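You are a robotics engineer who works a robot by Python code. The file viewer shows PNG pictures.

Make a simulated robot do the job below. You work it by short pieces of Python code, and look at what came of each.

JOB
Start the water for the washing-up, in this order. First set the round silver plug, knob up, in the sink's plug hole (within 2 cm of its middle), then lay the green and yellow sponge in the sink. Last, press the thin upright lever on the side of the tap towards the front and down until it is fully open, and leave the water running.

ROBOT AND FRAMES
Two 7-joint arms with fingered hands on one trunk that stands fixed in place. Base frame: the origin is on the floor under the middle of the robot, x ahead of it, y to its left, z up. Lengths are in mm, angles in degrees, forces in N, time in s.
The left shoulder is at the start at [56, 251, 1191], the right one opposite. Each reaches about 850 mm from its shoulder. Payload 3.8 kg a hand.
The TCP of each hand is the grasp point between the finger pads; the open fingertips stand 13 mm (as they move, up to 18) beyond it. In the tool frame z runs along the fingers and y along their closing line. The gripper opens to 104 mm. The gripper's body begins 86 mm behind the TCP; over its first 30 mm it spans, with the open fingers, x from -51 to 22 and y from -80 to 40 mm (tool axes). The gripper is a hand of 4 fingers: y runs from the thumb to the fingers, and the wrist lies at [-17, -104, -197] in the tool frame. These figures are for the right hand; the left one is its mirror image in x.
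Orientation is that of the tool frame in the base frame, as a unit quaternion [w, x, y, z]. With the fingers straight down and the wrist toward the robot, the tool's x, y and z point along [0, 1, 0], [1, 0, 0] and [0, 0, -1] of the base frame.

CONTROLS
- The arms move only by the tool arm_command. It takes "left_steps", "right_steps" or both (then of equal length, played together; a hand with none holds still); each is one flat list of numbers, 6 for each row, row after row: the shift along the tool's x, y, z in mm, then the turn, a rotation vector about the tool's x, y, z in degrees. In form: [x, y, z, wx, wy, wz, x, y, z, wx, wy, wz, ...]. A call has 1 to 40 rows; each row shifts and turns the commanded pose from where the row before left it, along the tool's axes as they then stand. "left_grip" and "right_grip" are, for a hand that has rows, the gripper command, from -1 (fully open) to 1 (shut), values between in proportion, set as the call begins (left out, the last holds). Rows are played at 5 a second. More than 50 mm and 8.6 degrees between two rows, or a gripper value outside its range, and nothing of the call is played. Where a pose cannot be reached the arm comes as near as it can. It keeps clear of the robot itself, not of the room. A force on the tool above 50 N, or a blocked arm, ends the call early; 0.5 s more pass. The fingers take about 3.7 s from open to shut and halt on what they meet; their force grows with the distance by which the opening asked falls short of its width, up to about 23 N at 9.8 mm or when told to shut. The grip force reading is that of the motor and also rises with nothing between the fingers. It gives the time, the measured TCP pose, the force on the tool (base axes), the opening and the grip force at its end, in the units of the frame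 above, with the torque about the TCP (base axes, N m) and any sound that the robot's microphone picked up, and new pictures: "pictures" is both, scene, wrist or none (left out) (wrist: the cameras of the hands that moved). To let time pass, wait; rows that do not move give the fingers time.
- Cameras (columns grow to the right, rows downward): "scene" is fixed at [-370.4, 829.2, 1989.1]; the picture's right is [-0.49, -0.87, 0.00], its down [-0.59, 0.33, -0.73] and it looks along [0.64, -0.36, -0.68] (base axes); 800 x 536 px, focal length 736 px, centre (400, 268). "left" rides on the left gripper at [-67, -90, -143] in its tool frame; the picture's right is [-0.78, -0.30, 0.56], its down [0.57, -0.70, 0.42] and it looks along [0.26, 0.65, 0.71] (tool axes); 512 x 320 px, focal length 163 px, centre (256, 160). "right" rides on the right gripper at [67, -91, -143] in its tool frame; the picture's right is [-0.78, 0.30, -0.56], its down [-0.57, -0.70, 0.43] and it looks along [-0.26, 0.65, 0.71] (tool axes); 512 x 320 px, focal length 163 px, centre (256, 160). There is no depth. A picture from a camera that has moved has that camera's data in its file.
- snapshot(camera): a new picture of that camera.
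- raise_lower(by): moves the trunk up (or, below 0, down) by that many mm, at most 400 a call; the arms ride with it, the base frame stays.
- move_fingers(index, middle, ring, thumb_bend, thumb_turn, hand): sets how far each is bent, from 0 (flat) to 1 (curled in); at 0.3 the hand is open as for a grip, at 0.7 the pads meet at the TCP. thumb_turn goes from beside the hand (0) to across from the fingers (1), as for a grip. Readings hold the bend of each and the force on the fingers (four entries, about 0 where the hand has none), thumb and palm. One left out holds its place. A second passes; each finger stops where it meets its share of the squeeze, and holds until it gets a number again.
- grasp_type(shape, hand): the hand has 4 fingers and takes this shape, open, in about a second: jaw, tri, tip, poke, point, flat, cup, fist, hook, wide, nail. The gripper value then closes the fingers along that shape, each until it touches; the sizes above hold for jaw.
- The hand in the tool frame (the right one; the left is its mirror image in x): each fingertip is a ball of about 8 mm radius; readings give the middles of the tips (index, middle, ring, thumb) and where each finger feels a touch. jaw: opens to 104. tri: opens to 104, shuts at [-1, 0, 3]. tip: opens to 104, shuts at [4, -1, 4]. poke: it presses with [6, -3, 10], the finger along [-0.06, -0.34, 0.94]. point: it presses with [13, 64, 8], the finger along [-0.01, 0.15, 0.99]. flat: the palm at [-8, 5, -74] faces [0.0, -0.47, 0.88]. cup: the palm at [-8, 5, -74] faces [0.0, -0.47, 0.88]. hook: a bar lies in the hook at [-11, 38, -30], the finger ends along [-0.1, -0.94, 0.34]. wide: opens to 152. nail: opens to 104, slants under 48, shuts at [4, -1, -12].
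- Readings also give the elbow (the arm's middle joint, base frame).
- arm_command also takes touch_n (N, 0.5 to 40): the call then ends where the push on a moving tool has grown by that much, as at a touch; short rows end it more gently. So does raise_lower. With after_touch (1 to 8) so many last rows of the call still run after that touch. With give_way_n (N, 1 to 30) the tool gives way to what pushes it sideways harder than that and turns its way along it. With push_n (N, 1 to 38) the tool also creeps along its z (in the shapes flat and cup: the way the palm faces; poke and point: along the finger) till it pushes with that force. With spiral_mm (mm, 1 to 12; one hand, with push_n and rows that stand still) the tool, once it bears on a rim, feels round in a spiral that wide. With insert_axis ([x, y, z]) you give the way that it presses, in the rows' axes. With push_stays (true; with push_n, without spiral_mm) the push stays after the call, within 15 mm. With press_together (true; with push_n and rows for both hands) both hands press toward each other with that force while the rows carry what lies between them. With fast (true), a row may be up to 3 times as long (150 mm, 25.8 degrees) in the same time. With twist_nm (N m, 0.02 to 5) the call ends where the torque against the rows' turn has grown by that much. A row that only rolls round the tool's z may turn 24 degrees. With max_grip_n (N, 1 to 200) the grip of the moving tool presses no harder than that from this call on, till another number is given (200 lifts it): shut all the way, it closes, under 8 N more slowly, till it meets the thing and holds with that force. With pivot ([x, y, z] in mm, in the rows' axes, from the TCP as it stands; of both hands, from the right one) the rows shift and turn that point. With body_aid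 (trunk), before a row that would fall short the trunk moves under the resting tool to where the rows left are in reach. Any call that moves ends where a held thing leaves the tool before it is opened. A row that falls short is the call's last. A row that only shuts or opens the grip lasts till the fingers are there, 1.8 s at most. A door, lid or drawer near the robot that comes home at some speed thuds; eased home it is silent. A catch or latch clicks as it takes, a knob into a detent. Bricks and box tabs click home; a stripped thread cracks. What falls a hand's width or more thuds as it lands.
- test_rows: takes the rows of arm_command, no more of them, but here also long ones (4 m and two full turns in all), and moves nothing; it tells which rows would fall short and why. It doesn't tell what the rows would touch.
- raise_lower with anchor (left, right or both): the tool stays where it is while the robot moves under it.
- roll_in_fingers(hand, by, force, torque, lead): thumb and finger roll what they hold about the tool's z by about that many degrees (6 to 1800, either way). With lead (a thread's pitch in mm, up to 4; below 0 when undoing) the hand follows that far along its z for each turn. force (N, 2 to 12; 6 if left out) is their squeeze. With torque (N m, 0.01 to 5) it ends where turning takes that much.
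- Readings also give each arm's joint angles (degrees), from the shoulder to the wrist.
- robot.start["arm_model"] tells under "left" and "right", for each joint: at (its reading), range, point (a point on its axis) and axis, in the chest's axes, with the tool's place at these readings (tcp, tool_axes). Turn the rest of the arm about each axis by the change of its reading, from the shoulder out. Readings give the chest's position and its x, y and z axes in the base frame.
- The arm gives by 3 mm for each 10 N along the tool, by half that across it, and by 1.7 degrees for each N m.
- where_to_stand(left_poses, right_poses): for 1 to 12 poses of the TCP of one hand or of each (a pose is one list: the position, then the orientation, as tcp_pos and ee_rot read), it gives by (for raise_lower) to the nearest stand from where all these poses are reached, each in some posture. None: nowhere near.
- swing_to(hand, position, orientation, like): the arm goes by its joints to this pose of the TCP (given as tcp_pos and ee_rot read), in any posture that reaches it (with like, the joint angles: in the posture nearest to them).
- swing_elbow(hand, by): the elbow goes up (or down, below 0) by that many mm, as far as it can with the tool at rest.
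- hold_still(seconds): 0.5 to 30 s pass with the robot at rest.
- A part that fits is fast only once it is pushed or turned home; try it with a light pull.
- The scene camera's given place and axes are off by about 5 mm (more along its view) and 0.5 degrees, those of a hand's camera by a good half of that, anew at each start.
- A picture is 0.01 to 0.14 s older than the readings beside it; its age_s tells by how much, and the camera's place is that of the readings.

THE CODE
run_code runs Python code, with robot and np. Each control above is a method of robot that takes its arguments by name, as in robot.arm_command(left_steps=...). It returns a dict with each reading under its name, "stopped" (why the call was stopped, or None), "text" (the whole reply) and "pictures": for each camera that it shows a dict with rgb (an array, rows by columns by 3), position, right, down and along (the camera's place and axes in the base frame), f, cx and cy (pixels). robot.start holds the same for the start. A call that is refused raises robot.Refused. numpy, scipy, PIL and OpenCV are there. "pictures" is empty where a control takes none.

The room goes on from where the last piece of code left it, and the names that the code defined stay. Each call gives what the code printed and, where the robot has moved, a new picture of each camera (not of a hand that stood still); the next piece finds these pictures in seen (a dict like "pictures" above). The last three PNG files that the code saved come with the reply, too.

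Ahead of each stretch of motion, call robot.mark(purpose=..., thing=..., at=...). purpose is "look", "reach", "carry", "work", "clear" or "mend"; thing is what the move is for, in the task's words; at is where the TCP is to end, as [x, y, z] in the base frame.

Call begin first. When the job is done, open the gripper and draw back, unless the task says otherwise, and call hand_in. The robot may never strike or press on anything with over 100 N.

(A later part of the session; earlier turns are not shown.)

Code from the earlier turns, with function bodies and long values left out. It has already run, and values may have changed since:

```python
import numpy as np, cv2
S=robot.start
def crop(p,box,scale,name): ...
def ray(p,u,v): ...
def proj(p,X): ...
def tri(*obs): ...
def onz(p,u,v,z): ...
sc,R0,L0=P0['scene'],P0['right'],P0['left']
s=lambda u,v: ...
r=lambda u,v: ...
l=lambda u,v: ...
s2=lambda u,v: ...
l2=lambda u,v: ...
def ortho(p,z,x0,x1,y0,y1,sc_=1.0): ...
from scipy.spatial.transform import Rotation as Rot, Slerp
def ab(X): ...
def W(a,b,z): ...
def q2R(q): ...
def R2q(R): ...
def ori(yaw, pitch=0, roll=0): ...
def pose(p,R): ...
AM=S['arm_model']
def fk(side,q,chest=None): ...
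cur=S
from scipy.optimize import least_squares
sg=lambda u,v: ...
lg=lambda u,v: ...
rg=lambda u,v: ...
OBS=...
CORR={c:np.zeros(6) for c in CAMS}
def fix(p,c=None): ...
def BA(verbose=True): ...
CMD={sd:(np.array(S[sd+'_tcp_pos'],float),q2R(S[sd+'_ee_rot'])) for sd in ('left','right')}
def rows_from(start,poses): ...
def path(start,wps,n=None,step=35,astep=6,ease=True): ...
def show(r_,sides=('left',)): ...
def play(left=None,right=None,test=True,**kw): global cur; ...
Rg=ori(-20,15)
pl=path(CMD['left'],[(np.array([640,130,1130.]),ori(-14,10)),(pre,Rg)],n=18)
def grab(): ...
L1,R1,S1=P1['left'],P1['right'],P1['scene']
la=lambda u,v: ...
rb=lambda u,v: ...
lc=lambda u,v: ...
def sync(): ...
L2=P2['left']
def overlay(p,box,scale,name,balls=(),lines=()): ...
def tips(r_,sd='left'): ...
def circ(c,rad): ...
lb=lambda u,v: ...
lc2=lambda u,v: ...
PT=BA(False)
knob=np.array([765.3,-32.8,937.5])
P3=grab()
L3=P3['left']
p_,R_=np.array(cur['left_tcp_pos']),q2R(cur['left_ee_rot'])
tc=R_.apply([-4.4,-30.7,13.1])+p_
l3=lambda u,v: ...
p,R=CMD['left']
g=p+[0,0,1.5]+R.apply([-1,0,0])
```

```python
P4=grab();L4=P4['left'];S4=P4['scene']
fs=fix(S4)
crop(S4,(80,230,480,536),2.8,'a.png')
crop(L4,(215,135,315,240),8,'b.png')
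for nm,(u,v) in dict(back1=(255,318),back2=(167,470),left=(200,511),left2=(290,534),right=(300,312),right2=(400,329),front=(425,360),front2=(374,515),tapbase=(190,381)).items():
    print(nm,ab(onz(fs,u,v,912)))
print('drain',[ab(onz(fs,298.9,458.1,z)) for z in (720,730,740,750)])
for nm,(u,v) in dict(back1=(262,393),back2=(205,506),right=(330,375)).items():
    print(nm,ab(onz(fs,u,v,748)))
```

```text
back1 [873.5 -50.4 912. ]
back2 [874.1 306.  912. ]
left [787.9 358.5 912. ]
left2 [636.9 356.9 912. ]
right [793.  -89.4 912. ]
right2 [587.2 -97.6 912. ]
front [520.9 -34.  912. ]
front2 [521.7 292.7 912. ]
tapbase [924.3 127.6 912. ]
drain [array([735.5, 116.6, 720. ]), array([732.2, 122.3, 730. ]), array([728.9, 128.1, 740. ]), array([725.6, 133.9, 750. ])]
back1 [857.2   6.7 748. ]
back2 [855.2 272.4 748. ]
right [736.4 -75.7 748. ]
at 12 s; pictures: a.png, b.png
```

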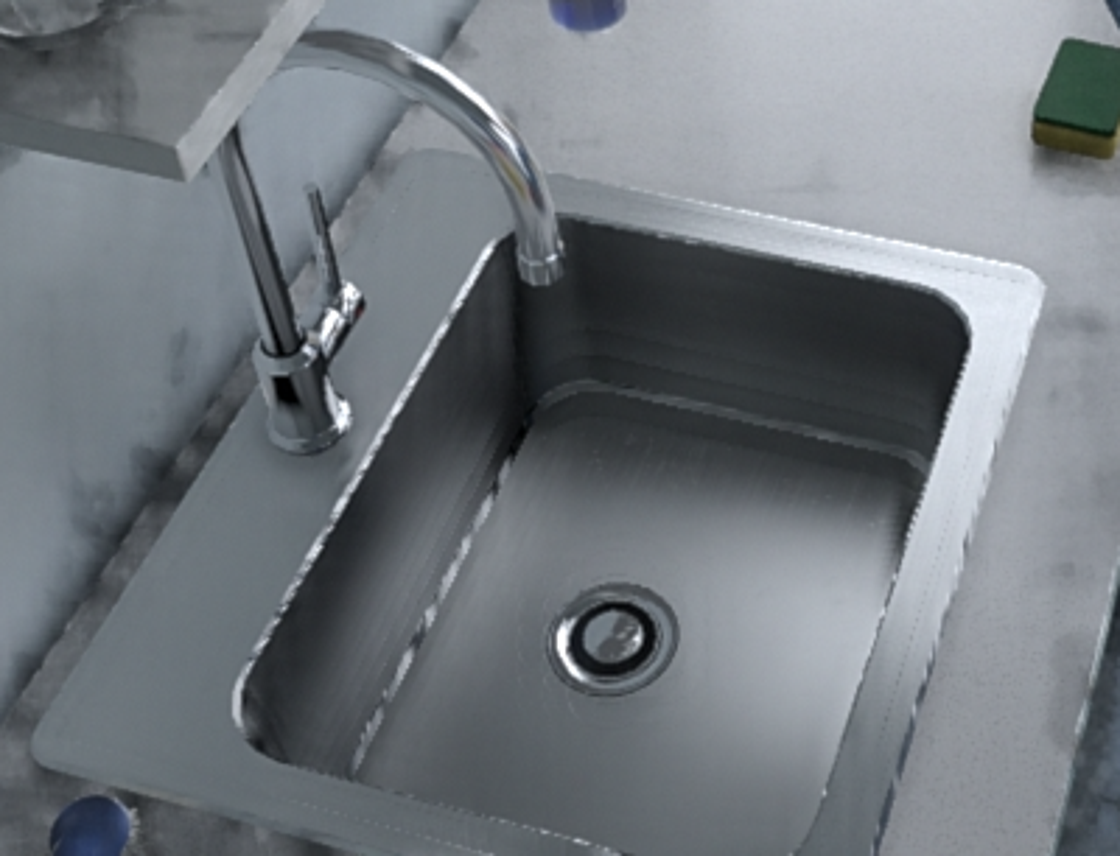

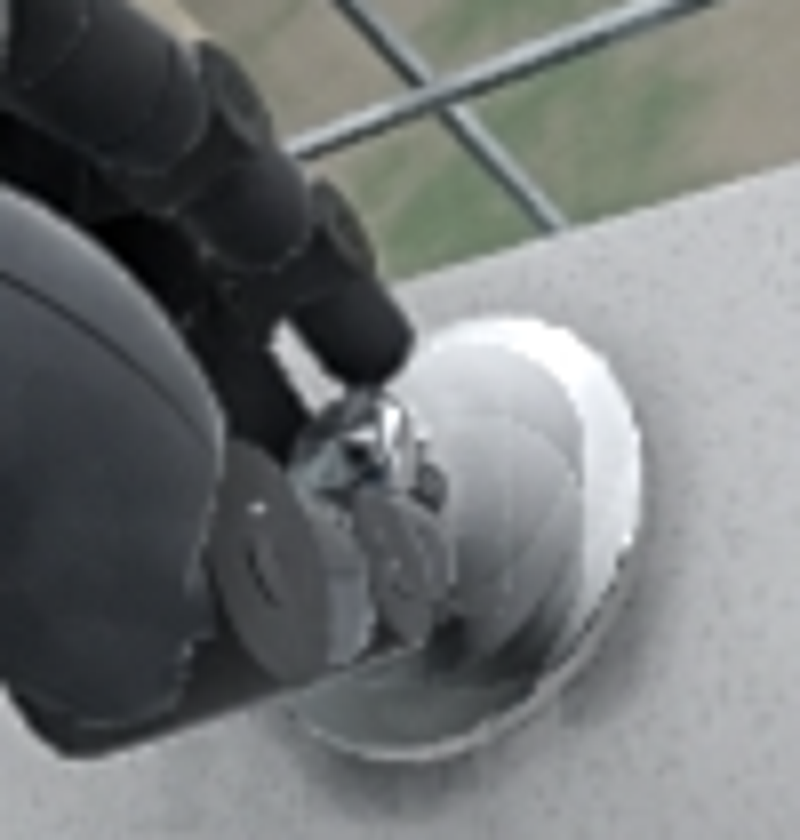

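```python
rng_=np.array(AM['left']['range'])
def jac(q,side='left'):
    p0,T0,_=fk(side,q);J=np.zeros((6,7))
    for i in range(7):
        q2=np.array(q,float);q2[i]+=0.1
        p1,T1,_=fk(side,q2)
        J[:3,i]=(p1-p0)/0.1;J[3:,i]=Rot.from_matrix(T1@np.linalg.inv(T0)).as_rotvec()*300/0.1
    return p0,T0,J
def sim(q,poses,side='left'):
    q=np.array(q,float);out=[]
    for p,R in poses:
        for it in range(6):
            p0,T0,J=jac(q,side)
            e=np.r_[p-p0,(R*Rot.from_matrix(T0).inv()).as_rotvec()*300]
            q=np.clip(q+J.T@np.linalg.solve(J@J.T+0.01*np.eye(6),e*(0.5 if it<2 else 1)),rng_[:,0],rng_[:,1])
        out.append(q.copy())
    return out
qs=sim(S['left_joint angles'],pl);print(qs[-1],fk('left',qs[-1])[2][3])
# obstacle model in counter frame
tt=np.linspace(0,np.pi,30)
TAP=np.r_[[[924,130,z] for z in np.arange(912,1130,8)],np.stack([828+96*np.cos(tt),130+0*tt,1130+96*np.sin(tt)],1),[[732,130,1120],[732,130,1110]]]
def dcounter(X):
    a,b,z=X
    if a<393: return np.hypot(393-a,max(z-912,0))
    din=min(a-521,874-a,b+93,357-b)
    if din<=0: return z-912
    return min(np.hypot(din,max(z-912,0)),z-742)
def spheres(q,p,R):
    pts=fk('left',q)[2];el,wr,sh=pts[3],pts[5],pts[1];o=[]
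    for t in (.4,.6,.8,1): o.append(('upper',sh+(el-sh)*t,55))
    for t in np.linspace(.15,1,7): o.append(('fore',el+(wr-el)*t,45))
    for nm,x,r__ in (('hand',[15,-65,-155],40),('hand',[12,-25,-110],42),('hand',[12,15,-75],38),('thumb',[-10,-45,-65],22),('cam',[-67,-90,-143],25),('cam',[-30,-80,-160],20),('fing',[10,45,-45],25)):
        o.append((nm,p+R.apply(x),r__))
    return o
def check(poses,q0=None,every=3):
    qs=sim(q0 if q0 is not None else cur['left_joint angles'],poses)
    for i,(q,(p,R)) in enumerate(zip(qs,poses)):
        if i%every and i!=len(qs)-1: continue
        sp=spheres(q,p,R)
        dc=min((dcounter(ab(X))-r__,nm) for nm,X,r__ in sp)
        dt=min((np.linalg.norm(TAP-ab(X),axis=1).min()-13-r__,nm) for nm,X,r__ in sp)
        print(i,ab(p).round(),'el',ab(fk('left',q)[2][3]).round(),'q',q.round(),'counter %.0f %s'%dc,'tap %.0f %s'%dt)
    return qs[-1]
overlay(S4,(80,200,480,536),2.5,'a.png',[],[([W(*x) for x in TAP],(255,0,0))])
sync()
p,R=CMD['left']
for yaw in (-20,0,15):
    Rp=ori(yaw,15)
    wps=[(p+[-12,5,55],Rg),(W(560,-300,1035),ori((yaw-40)/3,15)),(W(625,-60,1000),ori((2*yaw-20)/3,15)),(W(665,50,920),Rp),(W(715,120,830),Rp),(W(728,131,770),Rp)]
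    pp=path(CMD['left'],wps)
    print(yaw,len(pp),robot.test_rows(left_steps=rows_from(CMD['left'],pp))['text'])
    check(pp)
```

```text
[ 82.4  -1.1 -56.   49.4  36.3 -57.1  25.2] [ 374.5  218.3 1132.8]
-20 28 every row is in reach
left fingertips at the last pose, as now bent (base frame): [[436.0, 595.0, 768.0], [439.0, 613.0, 767.0], [412.0, 644.0, 824.0], [409.0, 613.0, 760.0]]
0 [ 516. -564.  951.] el [ 393. -131. 1137.] q [ 85.  -6. -79.  31.  53. -38.  27.] counter 68 thumb tap 359 upper
3 [ 511. -527. 1007.] el [ 452.  -84. 1155.] q [ 88.   7. -79.  57.  49. -50.  39.] counter 124 thumb tap 286 upper
6 [ 531. -423. 1028.] el [ 516.   16. 1156.] q [ 88.  28. -78.  87.  48. -57.  45.] counter 145 thumb tap 178 upper
9 [ 559. -306. 1035.] el [ 539.  133. 1159.] q [ 86.  49. -76. 107.  52. -57.  44.] counter 152 thumb tap 127 upper
12 [ 583. -205. 1029.] el [ 523.  237. 1168.] q [ 83.  68. -75. 117.  58. -50.  38.] counter 146 thumb tap 151 fore
15 [ 611. -106. 1012.] el [ 478.  326. 1184.] q [ 80.  86. -77. 121.  70. -39.  24.] counter 130 fing tap 135 fore
18 [638. -17. 979.] el [ 433.  375. 1202.] q [ 76.  99. -82. 117.  90. -27.  -3.] counter 107 fing tap 80 hand
21 [670.  58. 912.] el [ 420.  387. 1196.] q [ 81. 101. -99. 105. 127. -20. -49.] counter 96 cam tap 63 hand
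24 [712. 117. 838.] el [ 442.  367. 1172.] q [ 101.   95. -131.   84.  164.  -26.  -94.] counter 63 cam tap 118 hand
27 [728. 131. 770.] el [ 472.  328. 1141.] q [  46.   83.  -87.   64.  164.  -35. -114.] counter 33 fore tap 148 hand
0 28 every row is in reach
left fingertips at the last pose, as now bent (base frame): [[439.0, 600.0, 768.0], [437.0, 619.0, 767.0], [400.0, 638.0, 825.0], [408.0, 608.0, 761.0]]
0 [ 516. -564.  951.] el [ 393. -131. 1137.] q [ 85.  -6. -79.  31.  53. -38.  27.] counter 68 thumb tap 359 upper
3 [ 511. -527. 1007.] el [ 451.  -85. 1155.] q [ 88.   7. -80.  57.  48. -50.  41.] counter 124 thumb tap 287 upper
6 [ 531. -423. 1028.] el [ 514.   12. 1157.] q [ 88.  27. -79.  87.  45. -60.  51.] counter 145 thumb tap 181 upper
9 [ 559. -306. 1035.] el [ 539.  125. 1159.] q [ 86.  48. -77. 108.  46. -63.  53.] counter 152 thumb tap 127 upper
12 [ 583. -205. 1029.] el [ 526.  227. 1166.] q [ 84.  66. -76. 120.  49. -59.  52.] counter 146 thumb tap 156 fore
15 [ 611. -106. 1012.] el [ 482.  320. 1182.] q [ 80.  85. -77. 126.  52. -48.  47.] counter 130 fing tap 160 fore
18 [638. -17. 979.] el [ 433.  376. 1202.] q [ 75.  99. -82. 125.  53. -33.  43.] counter 110 fing tap 103 hand
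21 [670.  58. 912.] el [ 414.  392. 1207.] q [ 73. 103. -94. 116.  42. -17.  49.] counter 90 thumb tap 81 hand
24 [712. 117. 838.] el [ 430.  378. 1186.] q [  79.   98. -112.   97.   37.    0.   50.] counter 44 cam tap 123 hand
27 [728. 131. 770.] el [ 470.  335. 1169.] q [  99.   86. -147.   83.   76.   16.   17.] counter 47 cam tap 150 fing
15 28 every row is in reach
left fingertips at the last pose, as now bent (base frame): [[440.0, 604.0, 768.0], [433.0, 622.0, 767.0], [393.0, 631.0, 825.0], [408.0, 604.0, 761.0]]
0 [ 516. -564.  951.] el [ 393. -131. 1137.] q [ 85.  -6. -79.  31.  53. -38.  27.] counter 68 thumb tap 359 upper
3 [ 511. -527. 1007.] el [ 450.  -86. 1156.] q [ 88.   7. -80.  57.  47. -51.  42.] counter 124 thumb tap 288 upper
6 [ 531. -423. 1028.] el [ 512.    8. 1157.] q [ 88.  27. -79.  88.  43. -63.  54.] counter 145 thumb tap 185 upper
9 [ 559. -306. 1035.] el [ 538.  117. 1160.] q [ 87.  47. -77. 109.  43. -67.  59.] counter 152 thumb tap 128 upper
12 [ 583. -205. 1029.] el [ 529.  216. 1165.] q [ 84.  64. -76. 122.  44. -66.  61.] counter 146 thumb tap 154 upper
15 [ 611. -106. 1012.] el [ 489.  310. 1179.] q [ 80.  83. -77. 129.  44. -57.  61.] counter 130 fing tap 173 fore
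18 [638. -17. 979.] el [ 441.  369. 1199.] q [ 75.  97. -82. 130.  38. -46.  64.] counter 112 thumb tap 114 hand
21 [670.  58. 912.] el [ 421.  386. 1204.] q [ 72. 102. -93. 123.  21. -35.  79.] counter 83 thumb tap 91 hand
24 [712. 117. 838.] el [ 431.  378. 1189.] q [  75.   98. -109.  105.   -2.  -19.   99.] counter 40 cam tap 127 hand
27 [728. 131. 770.] el [ 463.  344. 1166.] q [  79.   88. -125.   92.  -39.  -19.  140.] counter 39 fore tap 147 fing
at 12 s; pictures: scene, a.png
```

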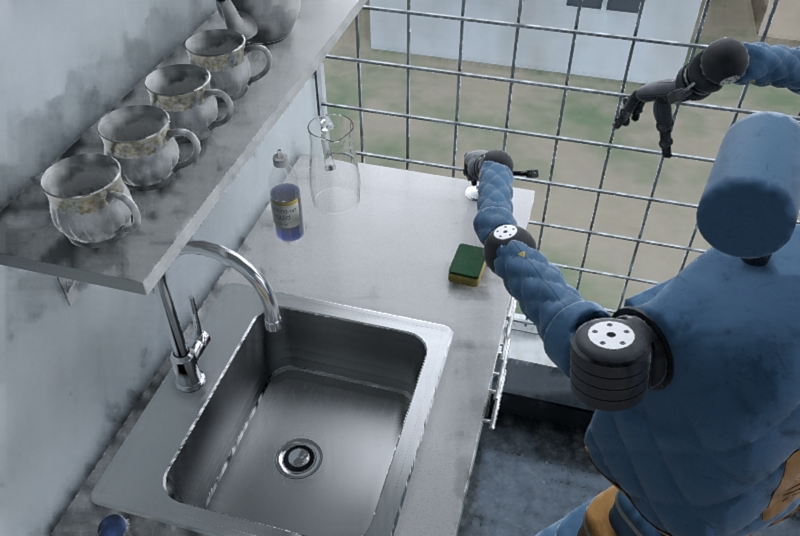

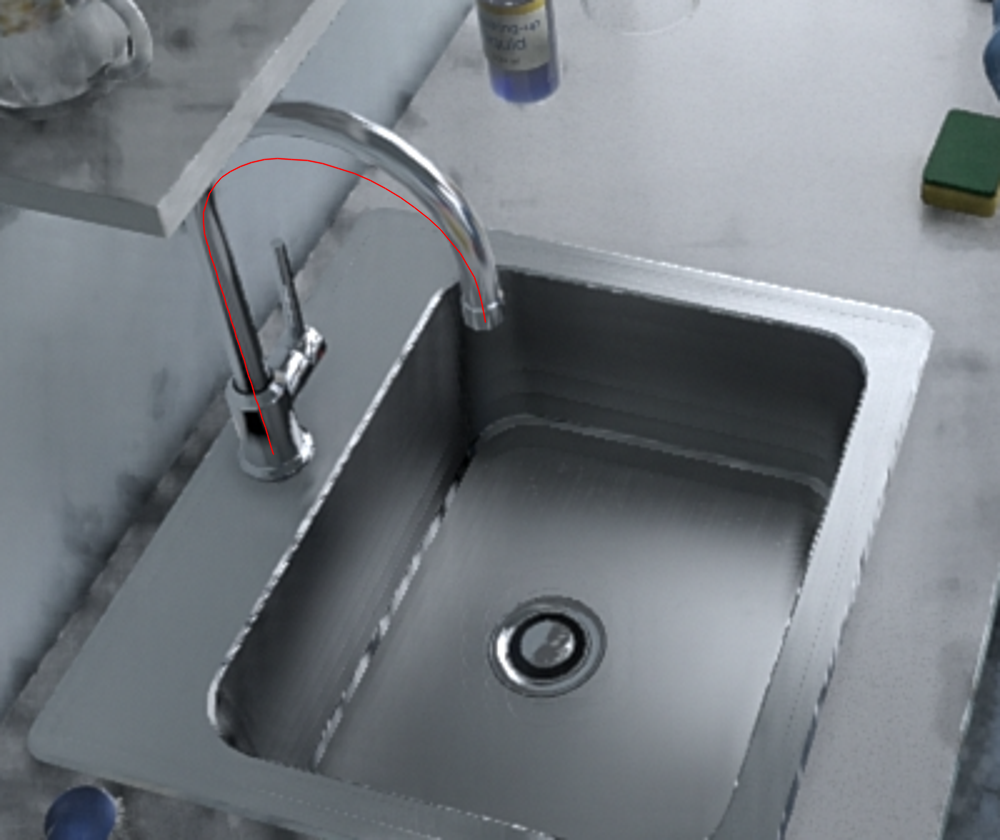

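```python
TAP=np.r_[[[924,130,z] for z in np.arange(912,1160,8)],np.stack([828+96*np.cos(tt),130+0*tt,1160+96*np.sin(tt)],1),[[732,130,z] for z in (1150,1140,1130,1120,1110)]]
sync();p,R=CMD['left']
Rp=ori(12,15)
wps=[(p+[-8,4,45],Rg),(W(560,-300,1025),ori(-9,15)),(W(635,-70,995),ori(4,15)),(W(672,50,920),Rp)]
pp=[(p+[0,0,4],Rg),(p+[-1,0,12],Rg)]
pp+=path(pp[-1],wps)
check(pp)
robot.mark(purpose='carry',thing='round silver plug',at=[float(x) for x in W(728,131,768)])
r_=play(pp,left_grip=1,max_grip_n=10)
```

```text
0 [ 517. -566.  941.] el [ 385. -136. 1134.] q [ 84.  -8. -78.  27.  54. -36.  25.] counter 58 thumb tap 368 upper
3 [ 514. -556.  983.] el [ 416. -117. 1149.] q [ 87.  -2. -79.  41.  52. -43.  32.] counter 101 thumb tap 333 upper
6 [ 521. -479. 1010.] el [ 485.  -41. 1152.] q [ 88.  17. -80.  73.  43. -57.  50.] counter 127 thumb tap 233 upper
9 [ 545. -361. 1023.] el [ 531.   67. 1153.] q [ 86.  38. -78. 100.  42. -65.  57.] counter 140 thumb tap 143 upper
12 [ 572. -256. 1024.] el [ 537.  167. 1158.] q [ 84.  55. -77. 116.  42. -66.  60.] counter 141 thumb tap 131 upper
15 [ 605. -158. 1013.] el [ 513.  262. 1167.] q [ 81.  73. -77. 124.  43. -61.  61.] counter 130 thumb tap 161 fore
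18 [637. -64. 994.] el [ 469.  338. 1186.] q [ 77.  89. -78. 127.  42. -51.  61.] counter 113 fing tap 143 hand
21 [663.  21. 944.] el [ 430.  379. 1203.] q [ 72. 100. -86. 124.  32. -37.  68.] counter 99 thumb tap 87 hand
23 [672.  50. 920.] el [ 422.  385. 1205.] q [ 71. 101. -91. 122.  25. -33.  73.] counter 90 thumb tap 84 hand
stopped: None t 17.7
  left tcp_pos [440.7, 509.8, 916.5]
  left ee_rot [0.084, 0.625, 0.77, 0.1]
  left ft_force [0.3, -0.4, -1.3]
  left torque [0.02, -0.02, 0.01]
  left width 12.7
  left grip_force 6.9
  left bend [0.64, 0.66, 1.0, 0.65, 1.0]
  left finger forces [3.4, 2.5, 0.0, 0.0, 5.6, 0.0]
  left fingertips [[-7.5, 16.2, 3.9], [10.8, 13.0, 4.1], [30.0, -4.3, -64.6], [0.0, -15.7, 3.0]]
  left joint angles [74.1, 101.4, -93.6, 122.1, 24.5, -32.8, 73.6]
  left elbow [24.6, 575.4, 1203.2]
  chest [39.0, 0.3, 1192.1] [-343.0, 414.0]
   left_touch [[-4.7, 11.0, 3.5], [6.6, 8.8, 3.7], None, [0.9, -8.9, 3.9]]
   left joints allow a turn about the tool's z of [20.0, -130.0]
at 18 s; pictures: scene, left
```

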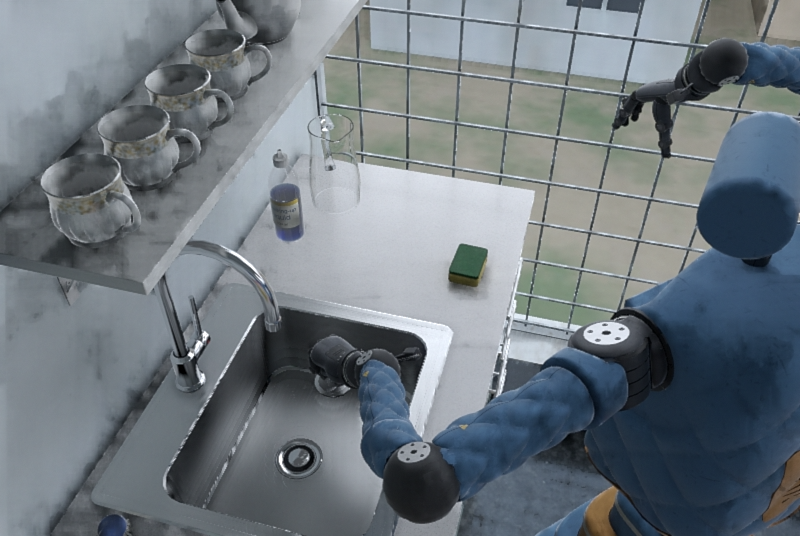

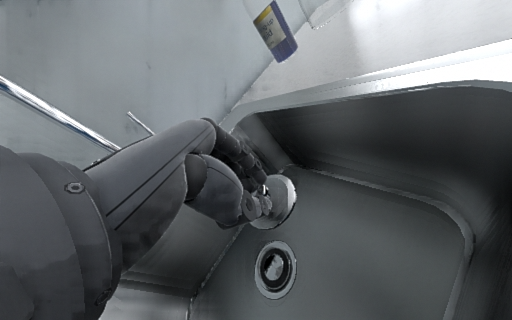

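```python
P5=grab();L5=P5['left'];S5=P5['scene']
crop(L5,(225,160,325,310),7,'a.png')
crop(L5,(60,90,190,180),8,'b.png')
crop(S5,(265,430,335,490),12,'c.png')
```

```text
at 18 s; pictures: a.png, b.png, c.png
```

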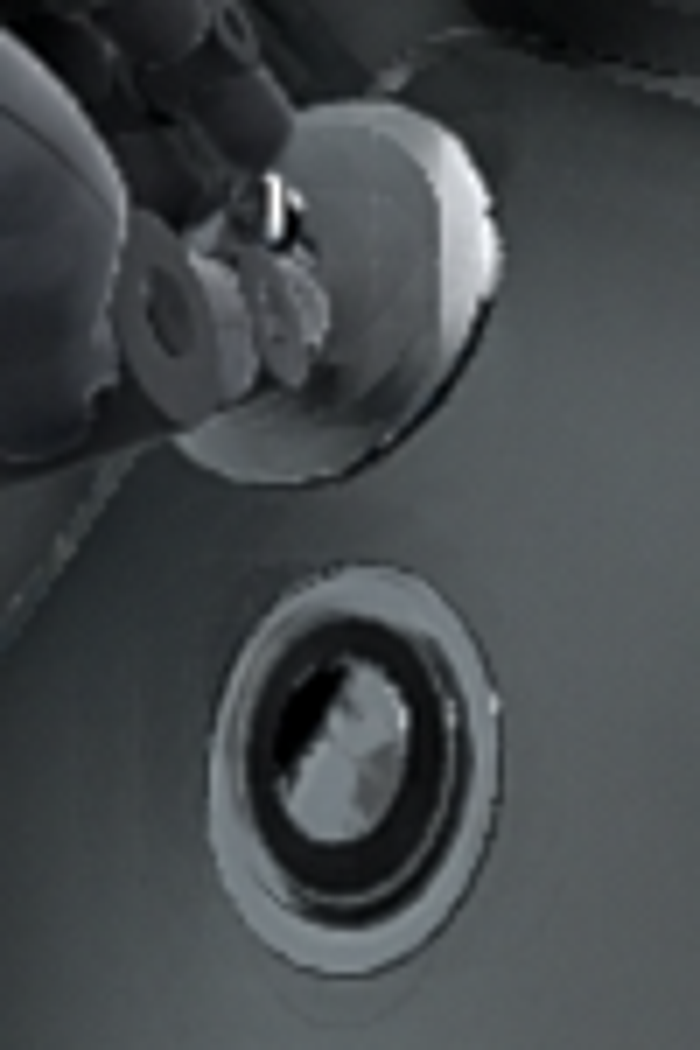

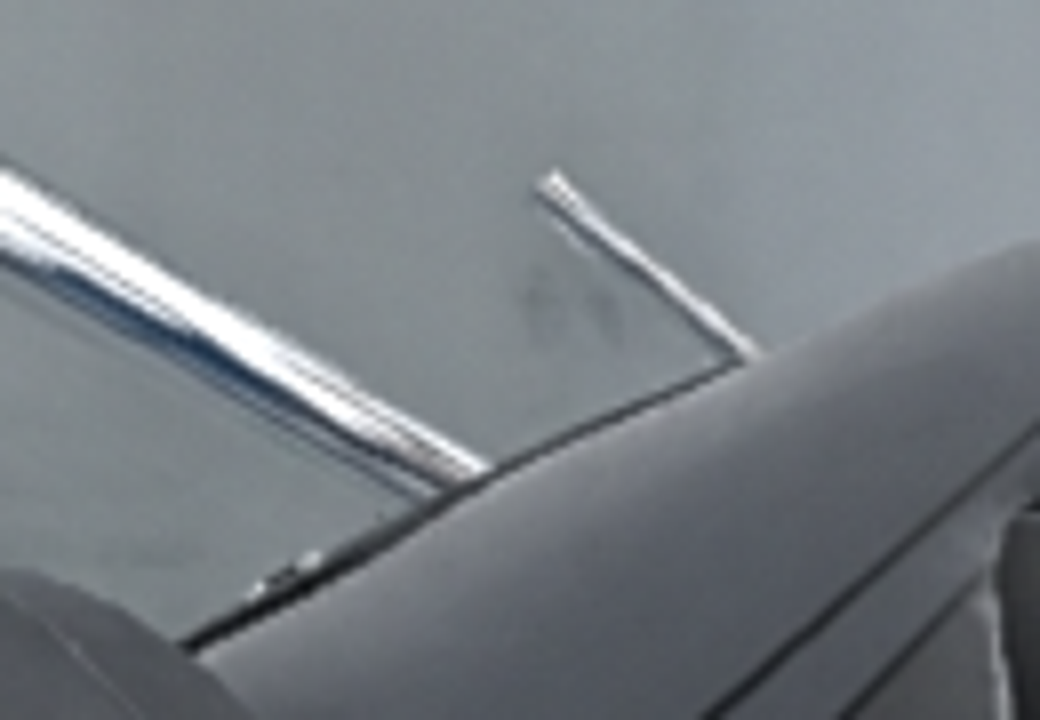

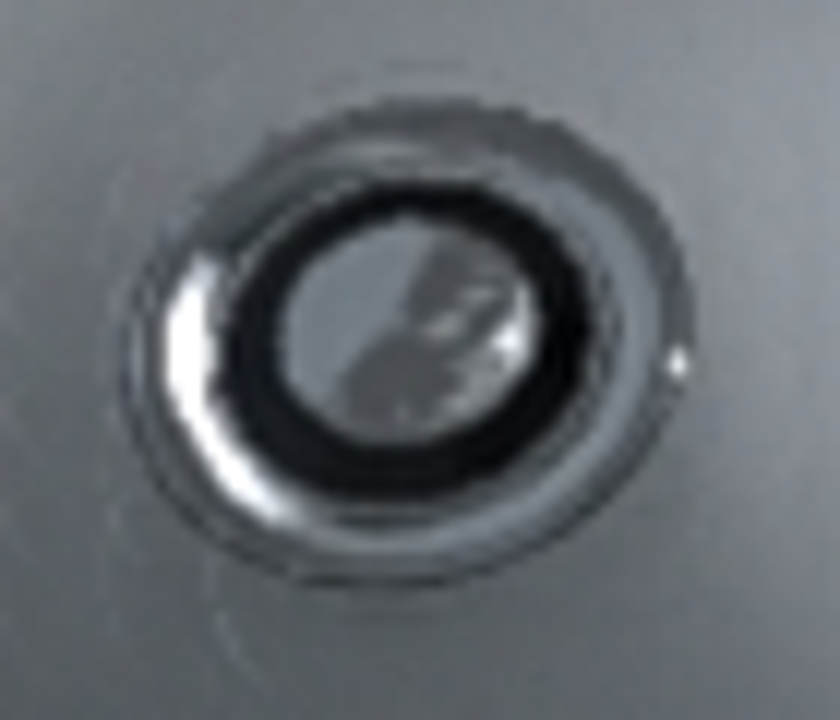

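```python
l5=lambda u,v:(L5,225+u/7,160+v/7)
s5=lambda u,v:(S5,265+u/12,430+v/12)
OBS['drain']=[s5(406,340),l2(471,759),l5(351,758)]
OBS['drtop']=[s5(408,325),l5(341,750)]
OBS['levtip']=[(sc,130+306/5,220+385/5),(L5,60+542/8,90+184/8)]
PT=BA(False);print(CORR)
for n in ('drain','drtop','levtip','spout','corner','knob','sp1','sp2','sp3','sp4'): print(n,PT[n],ab(PT[n]),[np.round(proj(fix(p),PT[n])-[u,v],1).tolist() for p,u,v in OBS[n]])
rim=[l5(*x) for x in [(370,562),(450,595),(497,700),(490,820),(430,935),(340,976),(255,930),(208,800),(235,680),(290,595)]]+[s5(*x) for x in [(440,98),(600,150),(695,310),(640,470),(500,570),(370,590),(200,530),(118,370),(170,230),(280,135)]]
o=least_squares(lambda x:[np.linalg.norm(onz(fix(p),u,v,x[2])[:2]-x[:2])-x[3] for p,u,v in rim],[422,607,741,45]);print(o.x,ab(o.x[:3]),np.std(o.fun))
sync()
dr=PT['drain']
pp=path(CMD['left'],[(W(716,117,845),Rp),(dr+[0,0,60],Rp)],step=25)
check(pp+[(dr+[0,0,28],Rp)],every=1)
```

```text
{'scene': array([ 3.2,  5.7,  8.7,  0. , -0. , -0. ]), 'right': array([ 2.8,  1.8,  3.9, -0.1,  0.2,  0.1]), 'left': array([-0.4,  1.8,  5.8, -0.3,  0.3, -0.3])}
drain [420.2 604.1 735.8] [724.3 130.  735.8] [[0.4, 0.3], [-0.5, 0.5], [-0.0, -0.5]]
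drtop [420.3 604.  740.7] [724.3 129.9 740.7] [[0.1, 0.1], [-0.1, -0.1]]
levtip [ 605.7  695.7 1062.9] [ 920.2   63.6 1062.9] [[-0.0, 0.1], [0.0, -0.1]]
spout [ 426.6  608.8 1104.7] [ 732.2  128.8 1104.7] [[0.2, 0.2], [-0.3, -0.2]]
corner [ 715.6 -160.7  907.7] [ 392.4 -619.7  907.7] [[-0.2, -0.0], [0.2, -0.6], [-0.1, 0.1], [-0.1, -0.1], [0.3, 0.0]]
knob [768.9 -34.7 931.2] [ 519.1 -568.2  931.2] [[-0.2, -0.4], [-0.2, -0.2], [-0.2, 0.1], [-0.3, -0.4], [0.7, 0.0]]
sp1 [612.7 122.3 938.8] [ 519.7 -346.7  938.8] [[-0.3, -0.1], [0.2, 0.4], [0.1, -0.0], [-0.1, -0.1]]
sp2 [567.1  79.5 937.7] [ 457.2 -344.8  937.7] [[0.1, 0.3], [0.1, -0.0], [0.1, 0.0], [0.1, -0.4]]
sp3 [504.5 149.2 937.6] [ 462.3 -251.2  937.6] [[-0.4, -0.2], [-0.2, 0.1], [0.3, 0.2], [0.2, -0.0]]
sp4 [550.2 190.9 937.9] [ 524.  -254.1  937.9] [[-0.5, -0.4], [-0.0, 0.2], [0.2, 0.3], [0.0, 0.1]]
[421.3 604.7 736.3  45.2] [725.6 129.7 736.3] 1.2331789218970928
0 [676.  56. 913.] el [ 421.  387. 1202.] q [ 74. 101. -94. 120.  25. -31.  73.] counter 90 thumb tap 84 hand
1 [685.  69. 904.] el [ 419.  388. 1202.] q [ 73. 101. -95. 117.  24. -27.  73.] counter 85 cam tap 82 hand
2 [696.  85. 890.] el [ 419.  388. 1201.] q [ 73. 101. -98. 113.  21. -23.  75.] counter 74 cam tap 86 hand
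3 [705.  99. 875.] el [ 421.  387. 1198.] q [  74.  101. -101.  110.   17.  -20.   78.] counter 64 cam tap 95 hand
4 [712. 110. 858.] el [ 424.  384. 1192.] q [  76.  100. -106.  106.   11.  -17.   84.] counter 54 cam tap 109 hand
5 [717. 119. 841.] el [ 429.  381. 1186.] q [  80.   98. -112.  103.    3.  -14.   92.] counter 46 cam tap 122 hand
6 [721. 125. 821.] el [ 435.  375. 1178.] q [  87.   96. -122.   99.  -10.  -13.  104.] counter 39 cam tap 137 fing
7 [724. 129. 804.] el [ 442.  368. 1172.] q [  93.   94. -131.   96.  -23.  -13.  118.] counter 37 cam tap 139 fing
8 [724. 130. 796.] el [ 446.  363. 1171.] q [  94.   93. -134.   95.  -30.  -14.  126.] counter 38 cam tap 141 fing
9 [724. 130. 764.] el [ 468.  338. 1167.] q [  94.   87. -142.   90.  -50.  -19.  151.] counter 37 fore tap 154 fing
at 18 s; pictures: none, as the robot has not moved
```

```python
dr=np.array([420.7,604.4,736])
pp=path(CMD['left'],[(W(716,117,850),Rp),(dr+[0,0,50],Rp)],step=25)
r_=play(pp)
```

```text
stopped: None t 19.9
  left tcp_pos [421.6, 605.9, 787.2]
  left ee_rot [0.084, 0.622, 0.772, 0.103]
  left ft_force [0.7, 0.1, 0.0]
  left torque [-0.01, 0.0, 0.02]
  left width 12.7
  left grip_force 7.1
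  left bend [0.64, 0.66, 1.0, 0.65, 1.0]
  left finger forces [3.9, 3.1, 0.0, 0.0, 6.5, 0.1]
  left fingertips [[-8.0, 15.7, 3.5], [10.8, 13.0, 4.1], [30.0, -4.3, -64.6], [0.0, -15.7, 3.0]]
  left joint angles [95.8, 92.5, -137.1, 94.5, -36.2, -15.0, 132.4]
  left elbow [62.6, 573.9, 1172.4]
  chest [39.0, 0.5, 1192.1] [-343.0, 414.0]
   left_touch [[-5.3, 10.8, 3.1], [6.3, 8.2, 3.4], None, [0.6, -8.9, 3.7]]
   left joints allow a turn about the tool's z of [0.0, -150.0]
at 20 s; pictures: scene, left
```

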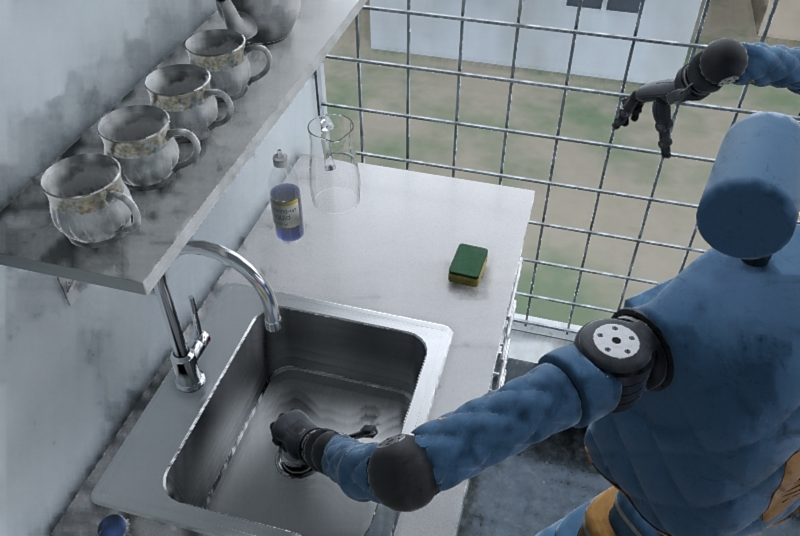

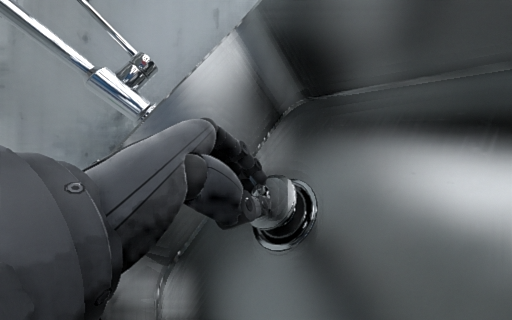

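```python
P6=grab();L6=P6['left'];S6=P6['scene'];sync();p,R=CMD['left']
overlay(L6,(235,160,330,265),9,'a.png',[],[(circ(dr,45),(255,0,0)),(circ(p+[0,0,-22],33.5),(0,255,0))])
overlay(S6,(255,400,345,490),9,'b.png',[],[(circ(dr,45),(255,0,0)),(circ(p+[0,0,-22],33.5),(0,255,0))])
crop(L6,(50,0,180,130),8,'c.png')
print(robot.test_rows(left_steps=rows_from(CMD['left'],path(CMD['left'],[(dr+[0,0,20],Rp)],n=8)))['text'])
```

```text
every row is in reach
left fingertips at the last pose, as now bent (base frame): [[437.0, 600.0, 757.0], [430.0, 618.0, 756.0], [392.0, 629.0, 817.0], [406.0, 602.0, 750.0]]
at 20 s; pictures: scene, a.png, b.png, c.png
```

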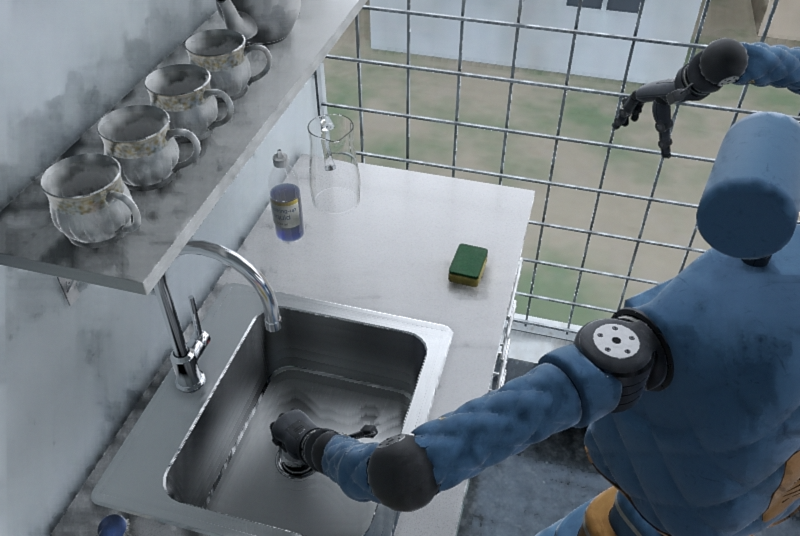

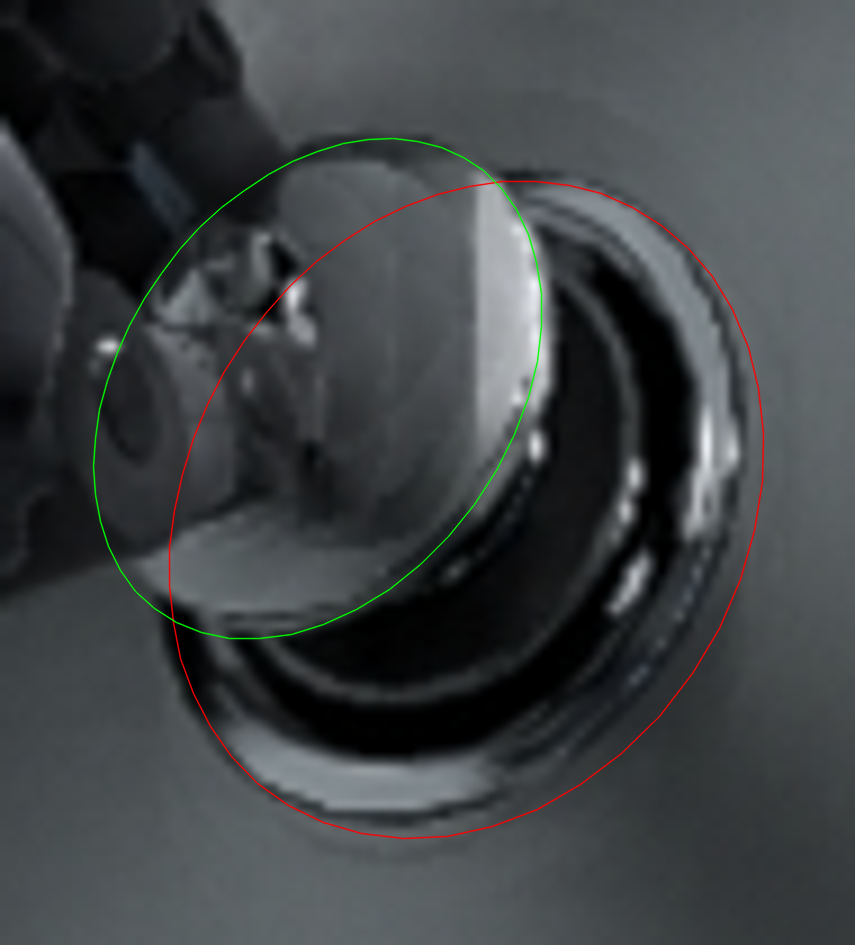

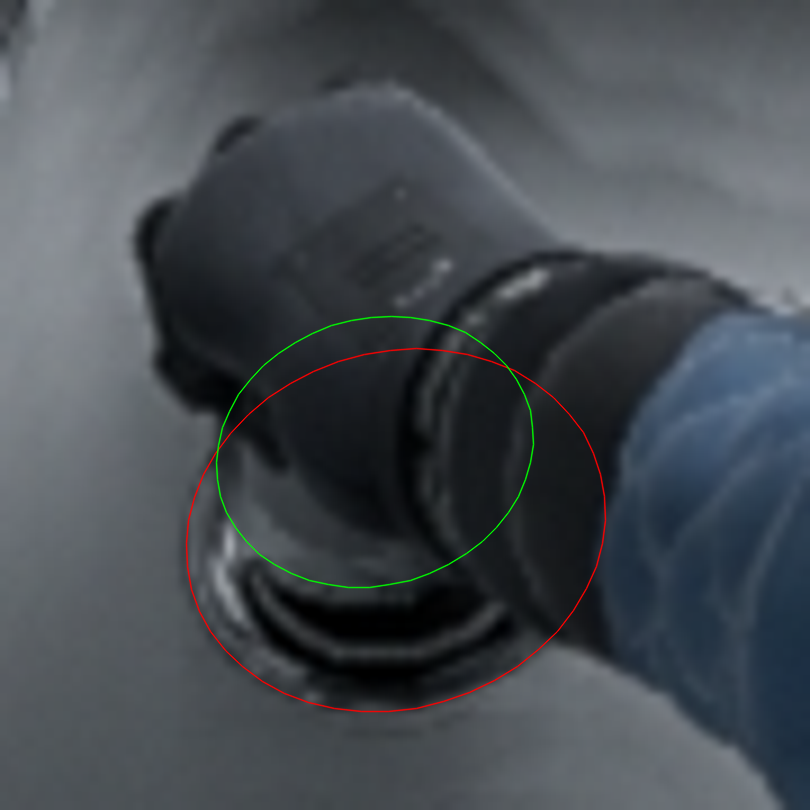

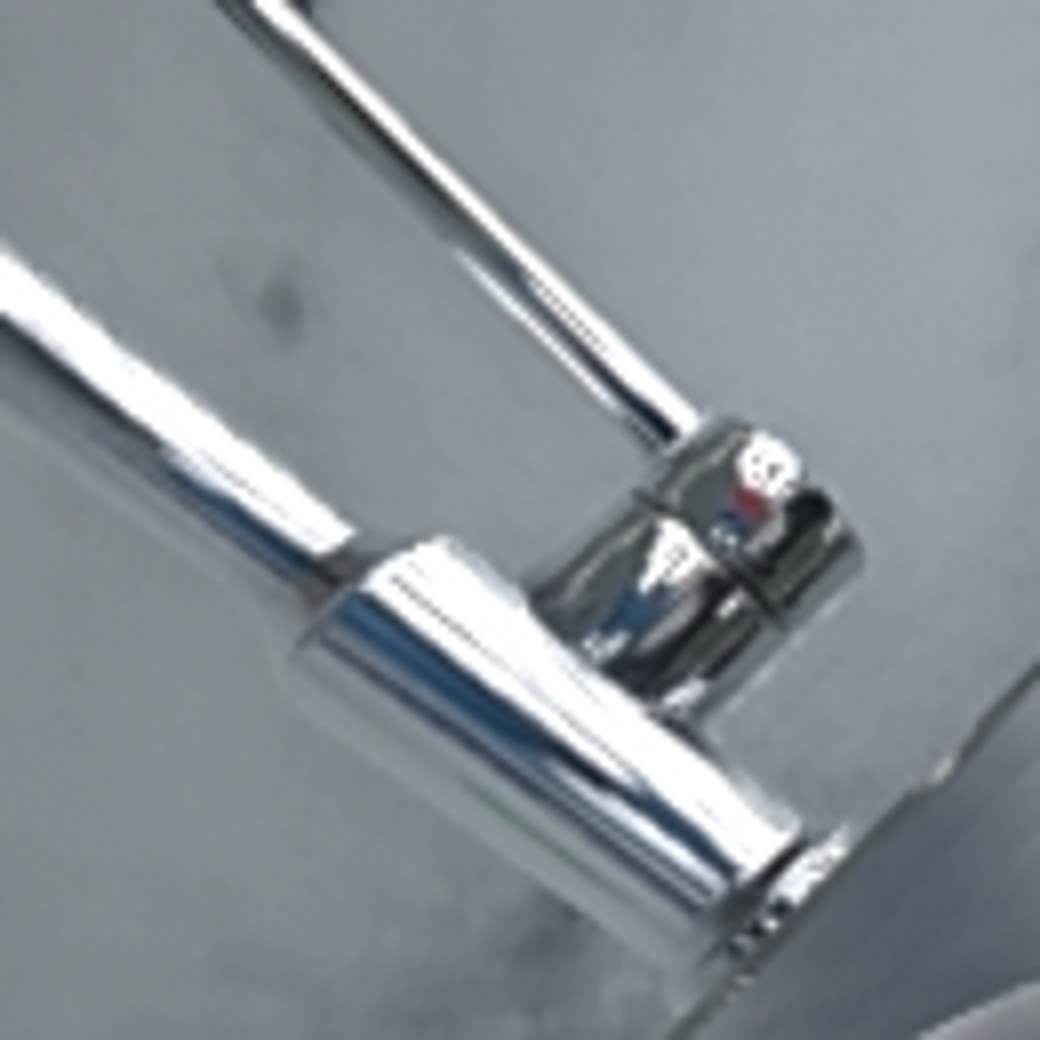

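```python
dr=np.array([420.5,605.3,738.5])
r_=play(path(CMD['left'],[(dr+[0,0,20],Rp)],n=10,ease=False),touch_n=2)
```

```text
stopped: stopped in row 9 (left hand): the force on the tool changed by as much as was asked; the commanded pose now lies on the row's line, as far along as the tool got t 22.2
  left tcp_pos [420.2, 604.6, 766.0]
  left ee_rot [0.082, 0.625, 0.77, 0.1]
  left ft_force [0.3, -0.1, 1.0]
  left torque [-0.01, 0.03, -0.03]
  left width 12.6
  left grip_force 7.7
  left bend [0.64, 0.65, 1.0, 0.65, 1.0]
  left finger forces [5.9, 3.5, 0.0, 0.1, 7.3, 0.1]
  left fingertips [[-8.0, 15.7, 3.5], [10.7, 14.5, 4.3], [30.0, -4.3, -64.6], [-0.4, -14.4, 1.0]]
  left joint angles [91.0, 88.3, -137.7, 91.2, -47.6, -18.0, 147.0]
  left elbow [82.1, 571.5, 1169.7]
  chest [38.9, 0.5, 1192.6] [-343.0, 413.0]
   left_touch [[-5.3, 11.6, 3.6], [6.3, 8.9, 3.0], None, [0.7, -8.6, 3.9]]
   left joints allow a turn about the tool's z of [0.0, -150.0]
   stopped in row 9 (left hand) the force on the tool changed by as much as was asked; the commanded pose now lies on the row's line, as far along as the tool got
at 22 s; pictures: scene, left
```

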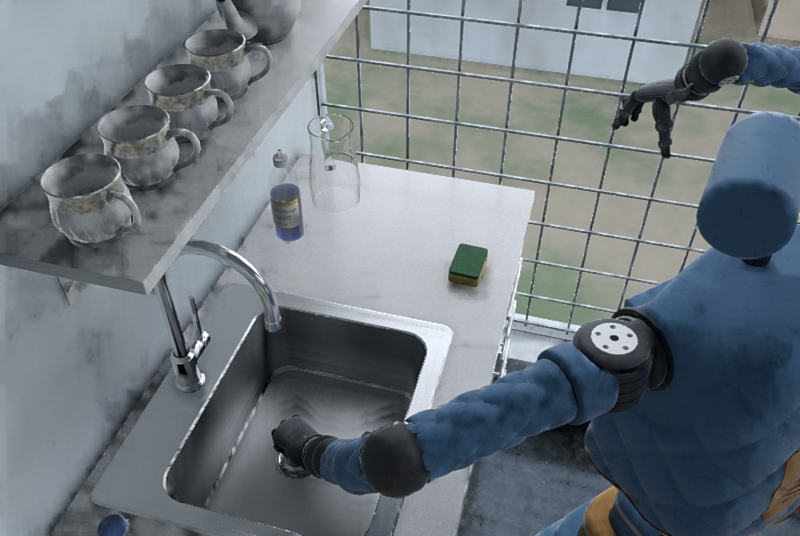

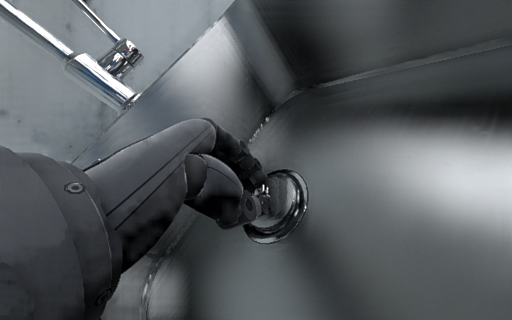

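```python
P7=grab();L7=P7['left'];S7=P7['scene'];sync();p,R=CMD['left']
def bright(p,g=0.6):
    q=dict(p);q['rgb']=(255*(np.asarray(p['rgb'])/255.)**g).astype(np.uint8);return q
overlay(bright(L7),(230,155,325,260),9,'a.png',[],[(circ(dr,45),(255,0,0)),(circ(p+[0,0,-22],33.5),(0,255,0))])
crop(bright(S7),(255,400,345,490),9,'b.png')
```

```text
at 22 s; pictures: a.png, b.png
```

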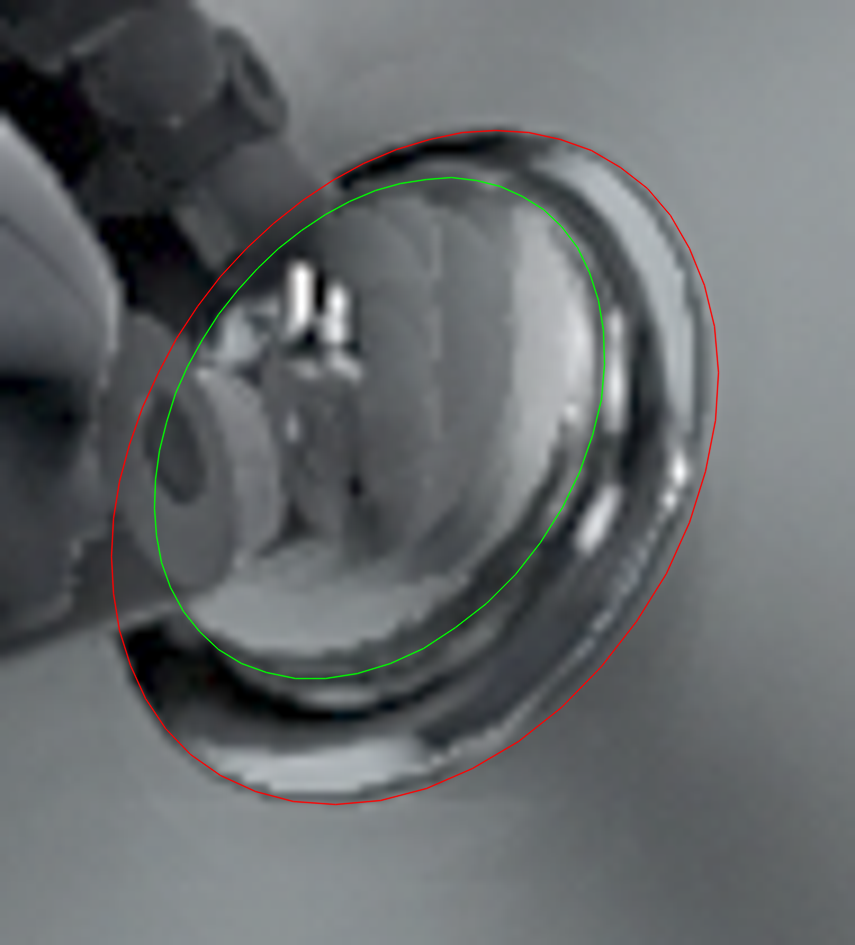

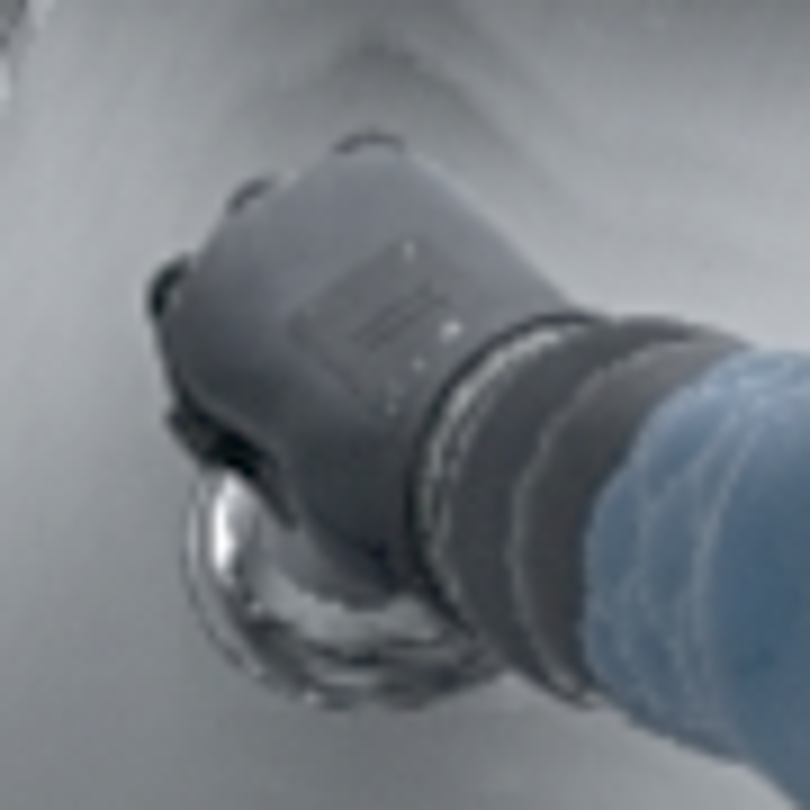

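```python
sync();p,R=CMD['left']
pp=[(p+[0,0,.5],R),(p+[0,0,1],R),(p+[0,0,1.5],R),(p+[0,0,2.5],R),(p+[0,0,4],R)]
end=W(712,112,850)
pp+=path(pp[-1],[(p+[0,0,40],Rp),(end,Rp)],step=22)
robot.mark(purpose='clear',thing='round silver plug',at=[float(x) for x in end])
r_=play(pp,left_grip=0.35)
```

```text
stopped: None t 26.0
  left tcp_pos [423.3, 582.9, 852.3]
  left ee_rot [0.082, 0.624, 0.771, 0.1]
  left ft_force [-0.2, -0.3, 0.3]
  left torque [0.05, 0.0, 0.01]
  left width 31.1
  left grip_force 0.1
  left bend [0.56, 0.56, 0.95, 0.58, 1.0]
  left finger forces [0.1, 0.0, 0.0, 0.1, 0.1, 0.0]
  left fingertips [[-8.0, 24.5, 3.9], [11.4, 24.8, 4.0], [30.4, -7.3, -53.3], [0.5, -25.0, 3.6]]
  left joint angles [68.0, 99.5, -100.0, 106.4, 3.4, -16.6, 92.2]
  left elbow [32.2, 577.6, 1198.7]
  chest [38.7, 0.5, 1192.5] [-343.0, 413.0]
   left joints allow a turn about the tool's z of [310.0, -140.0]
at 26 s; pictures: scene, left
```

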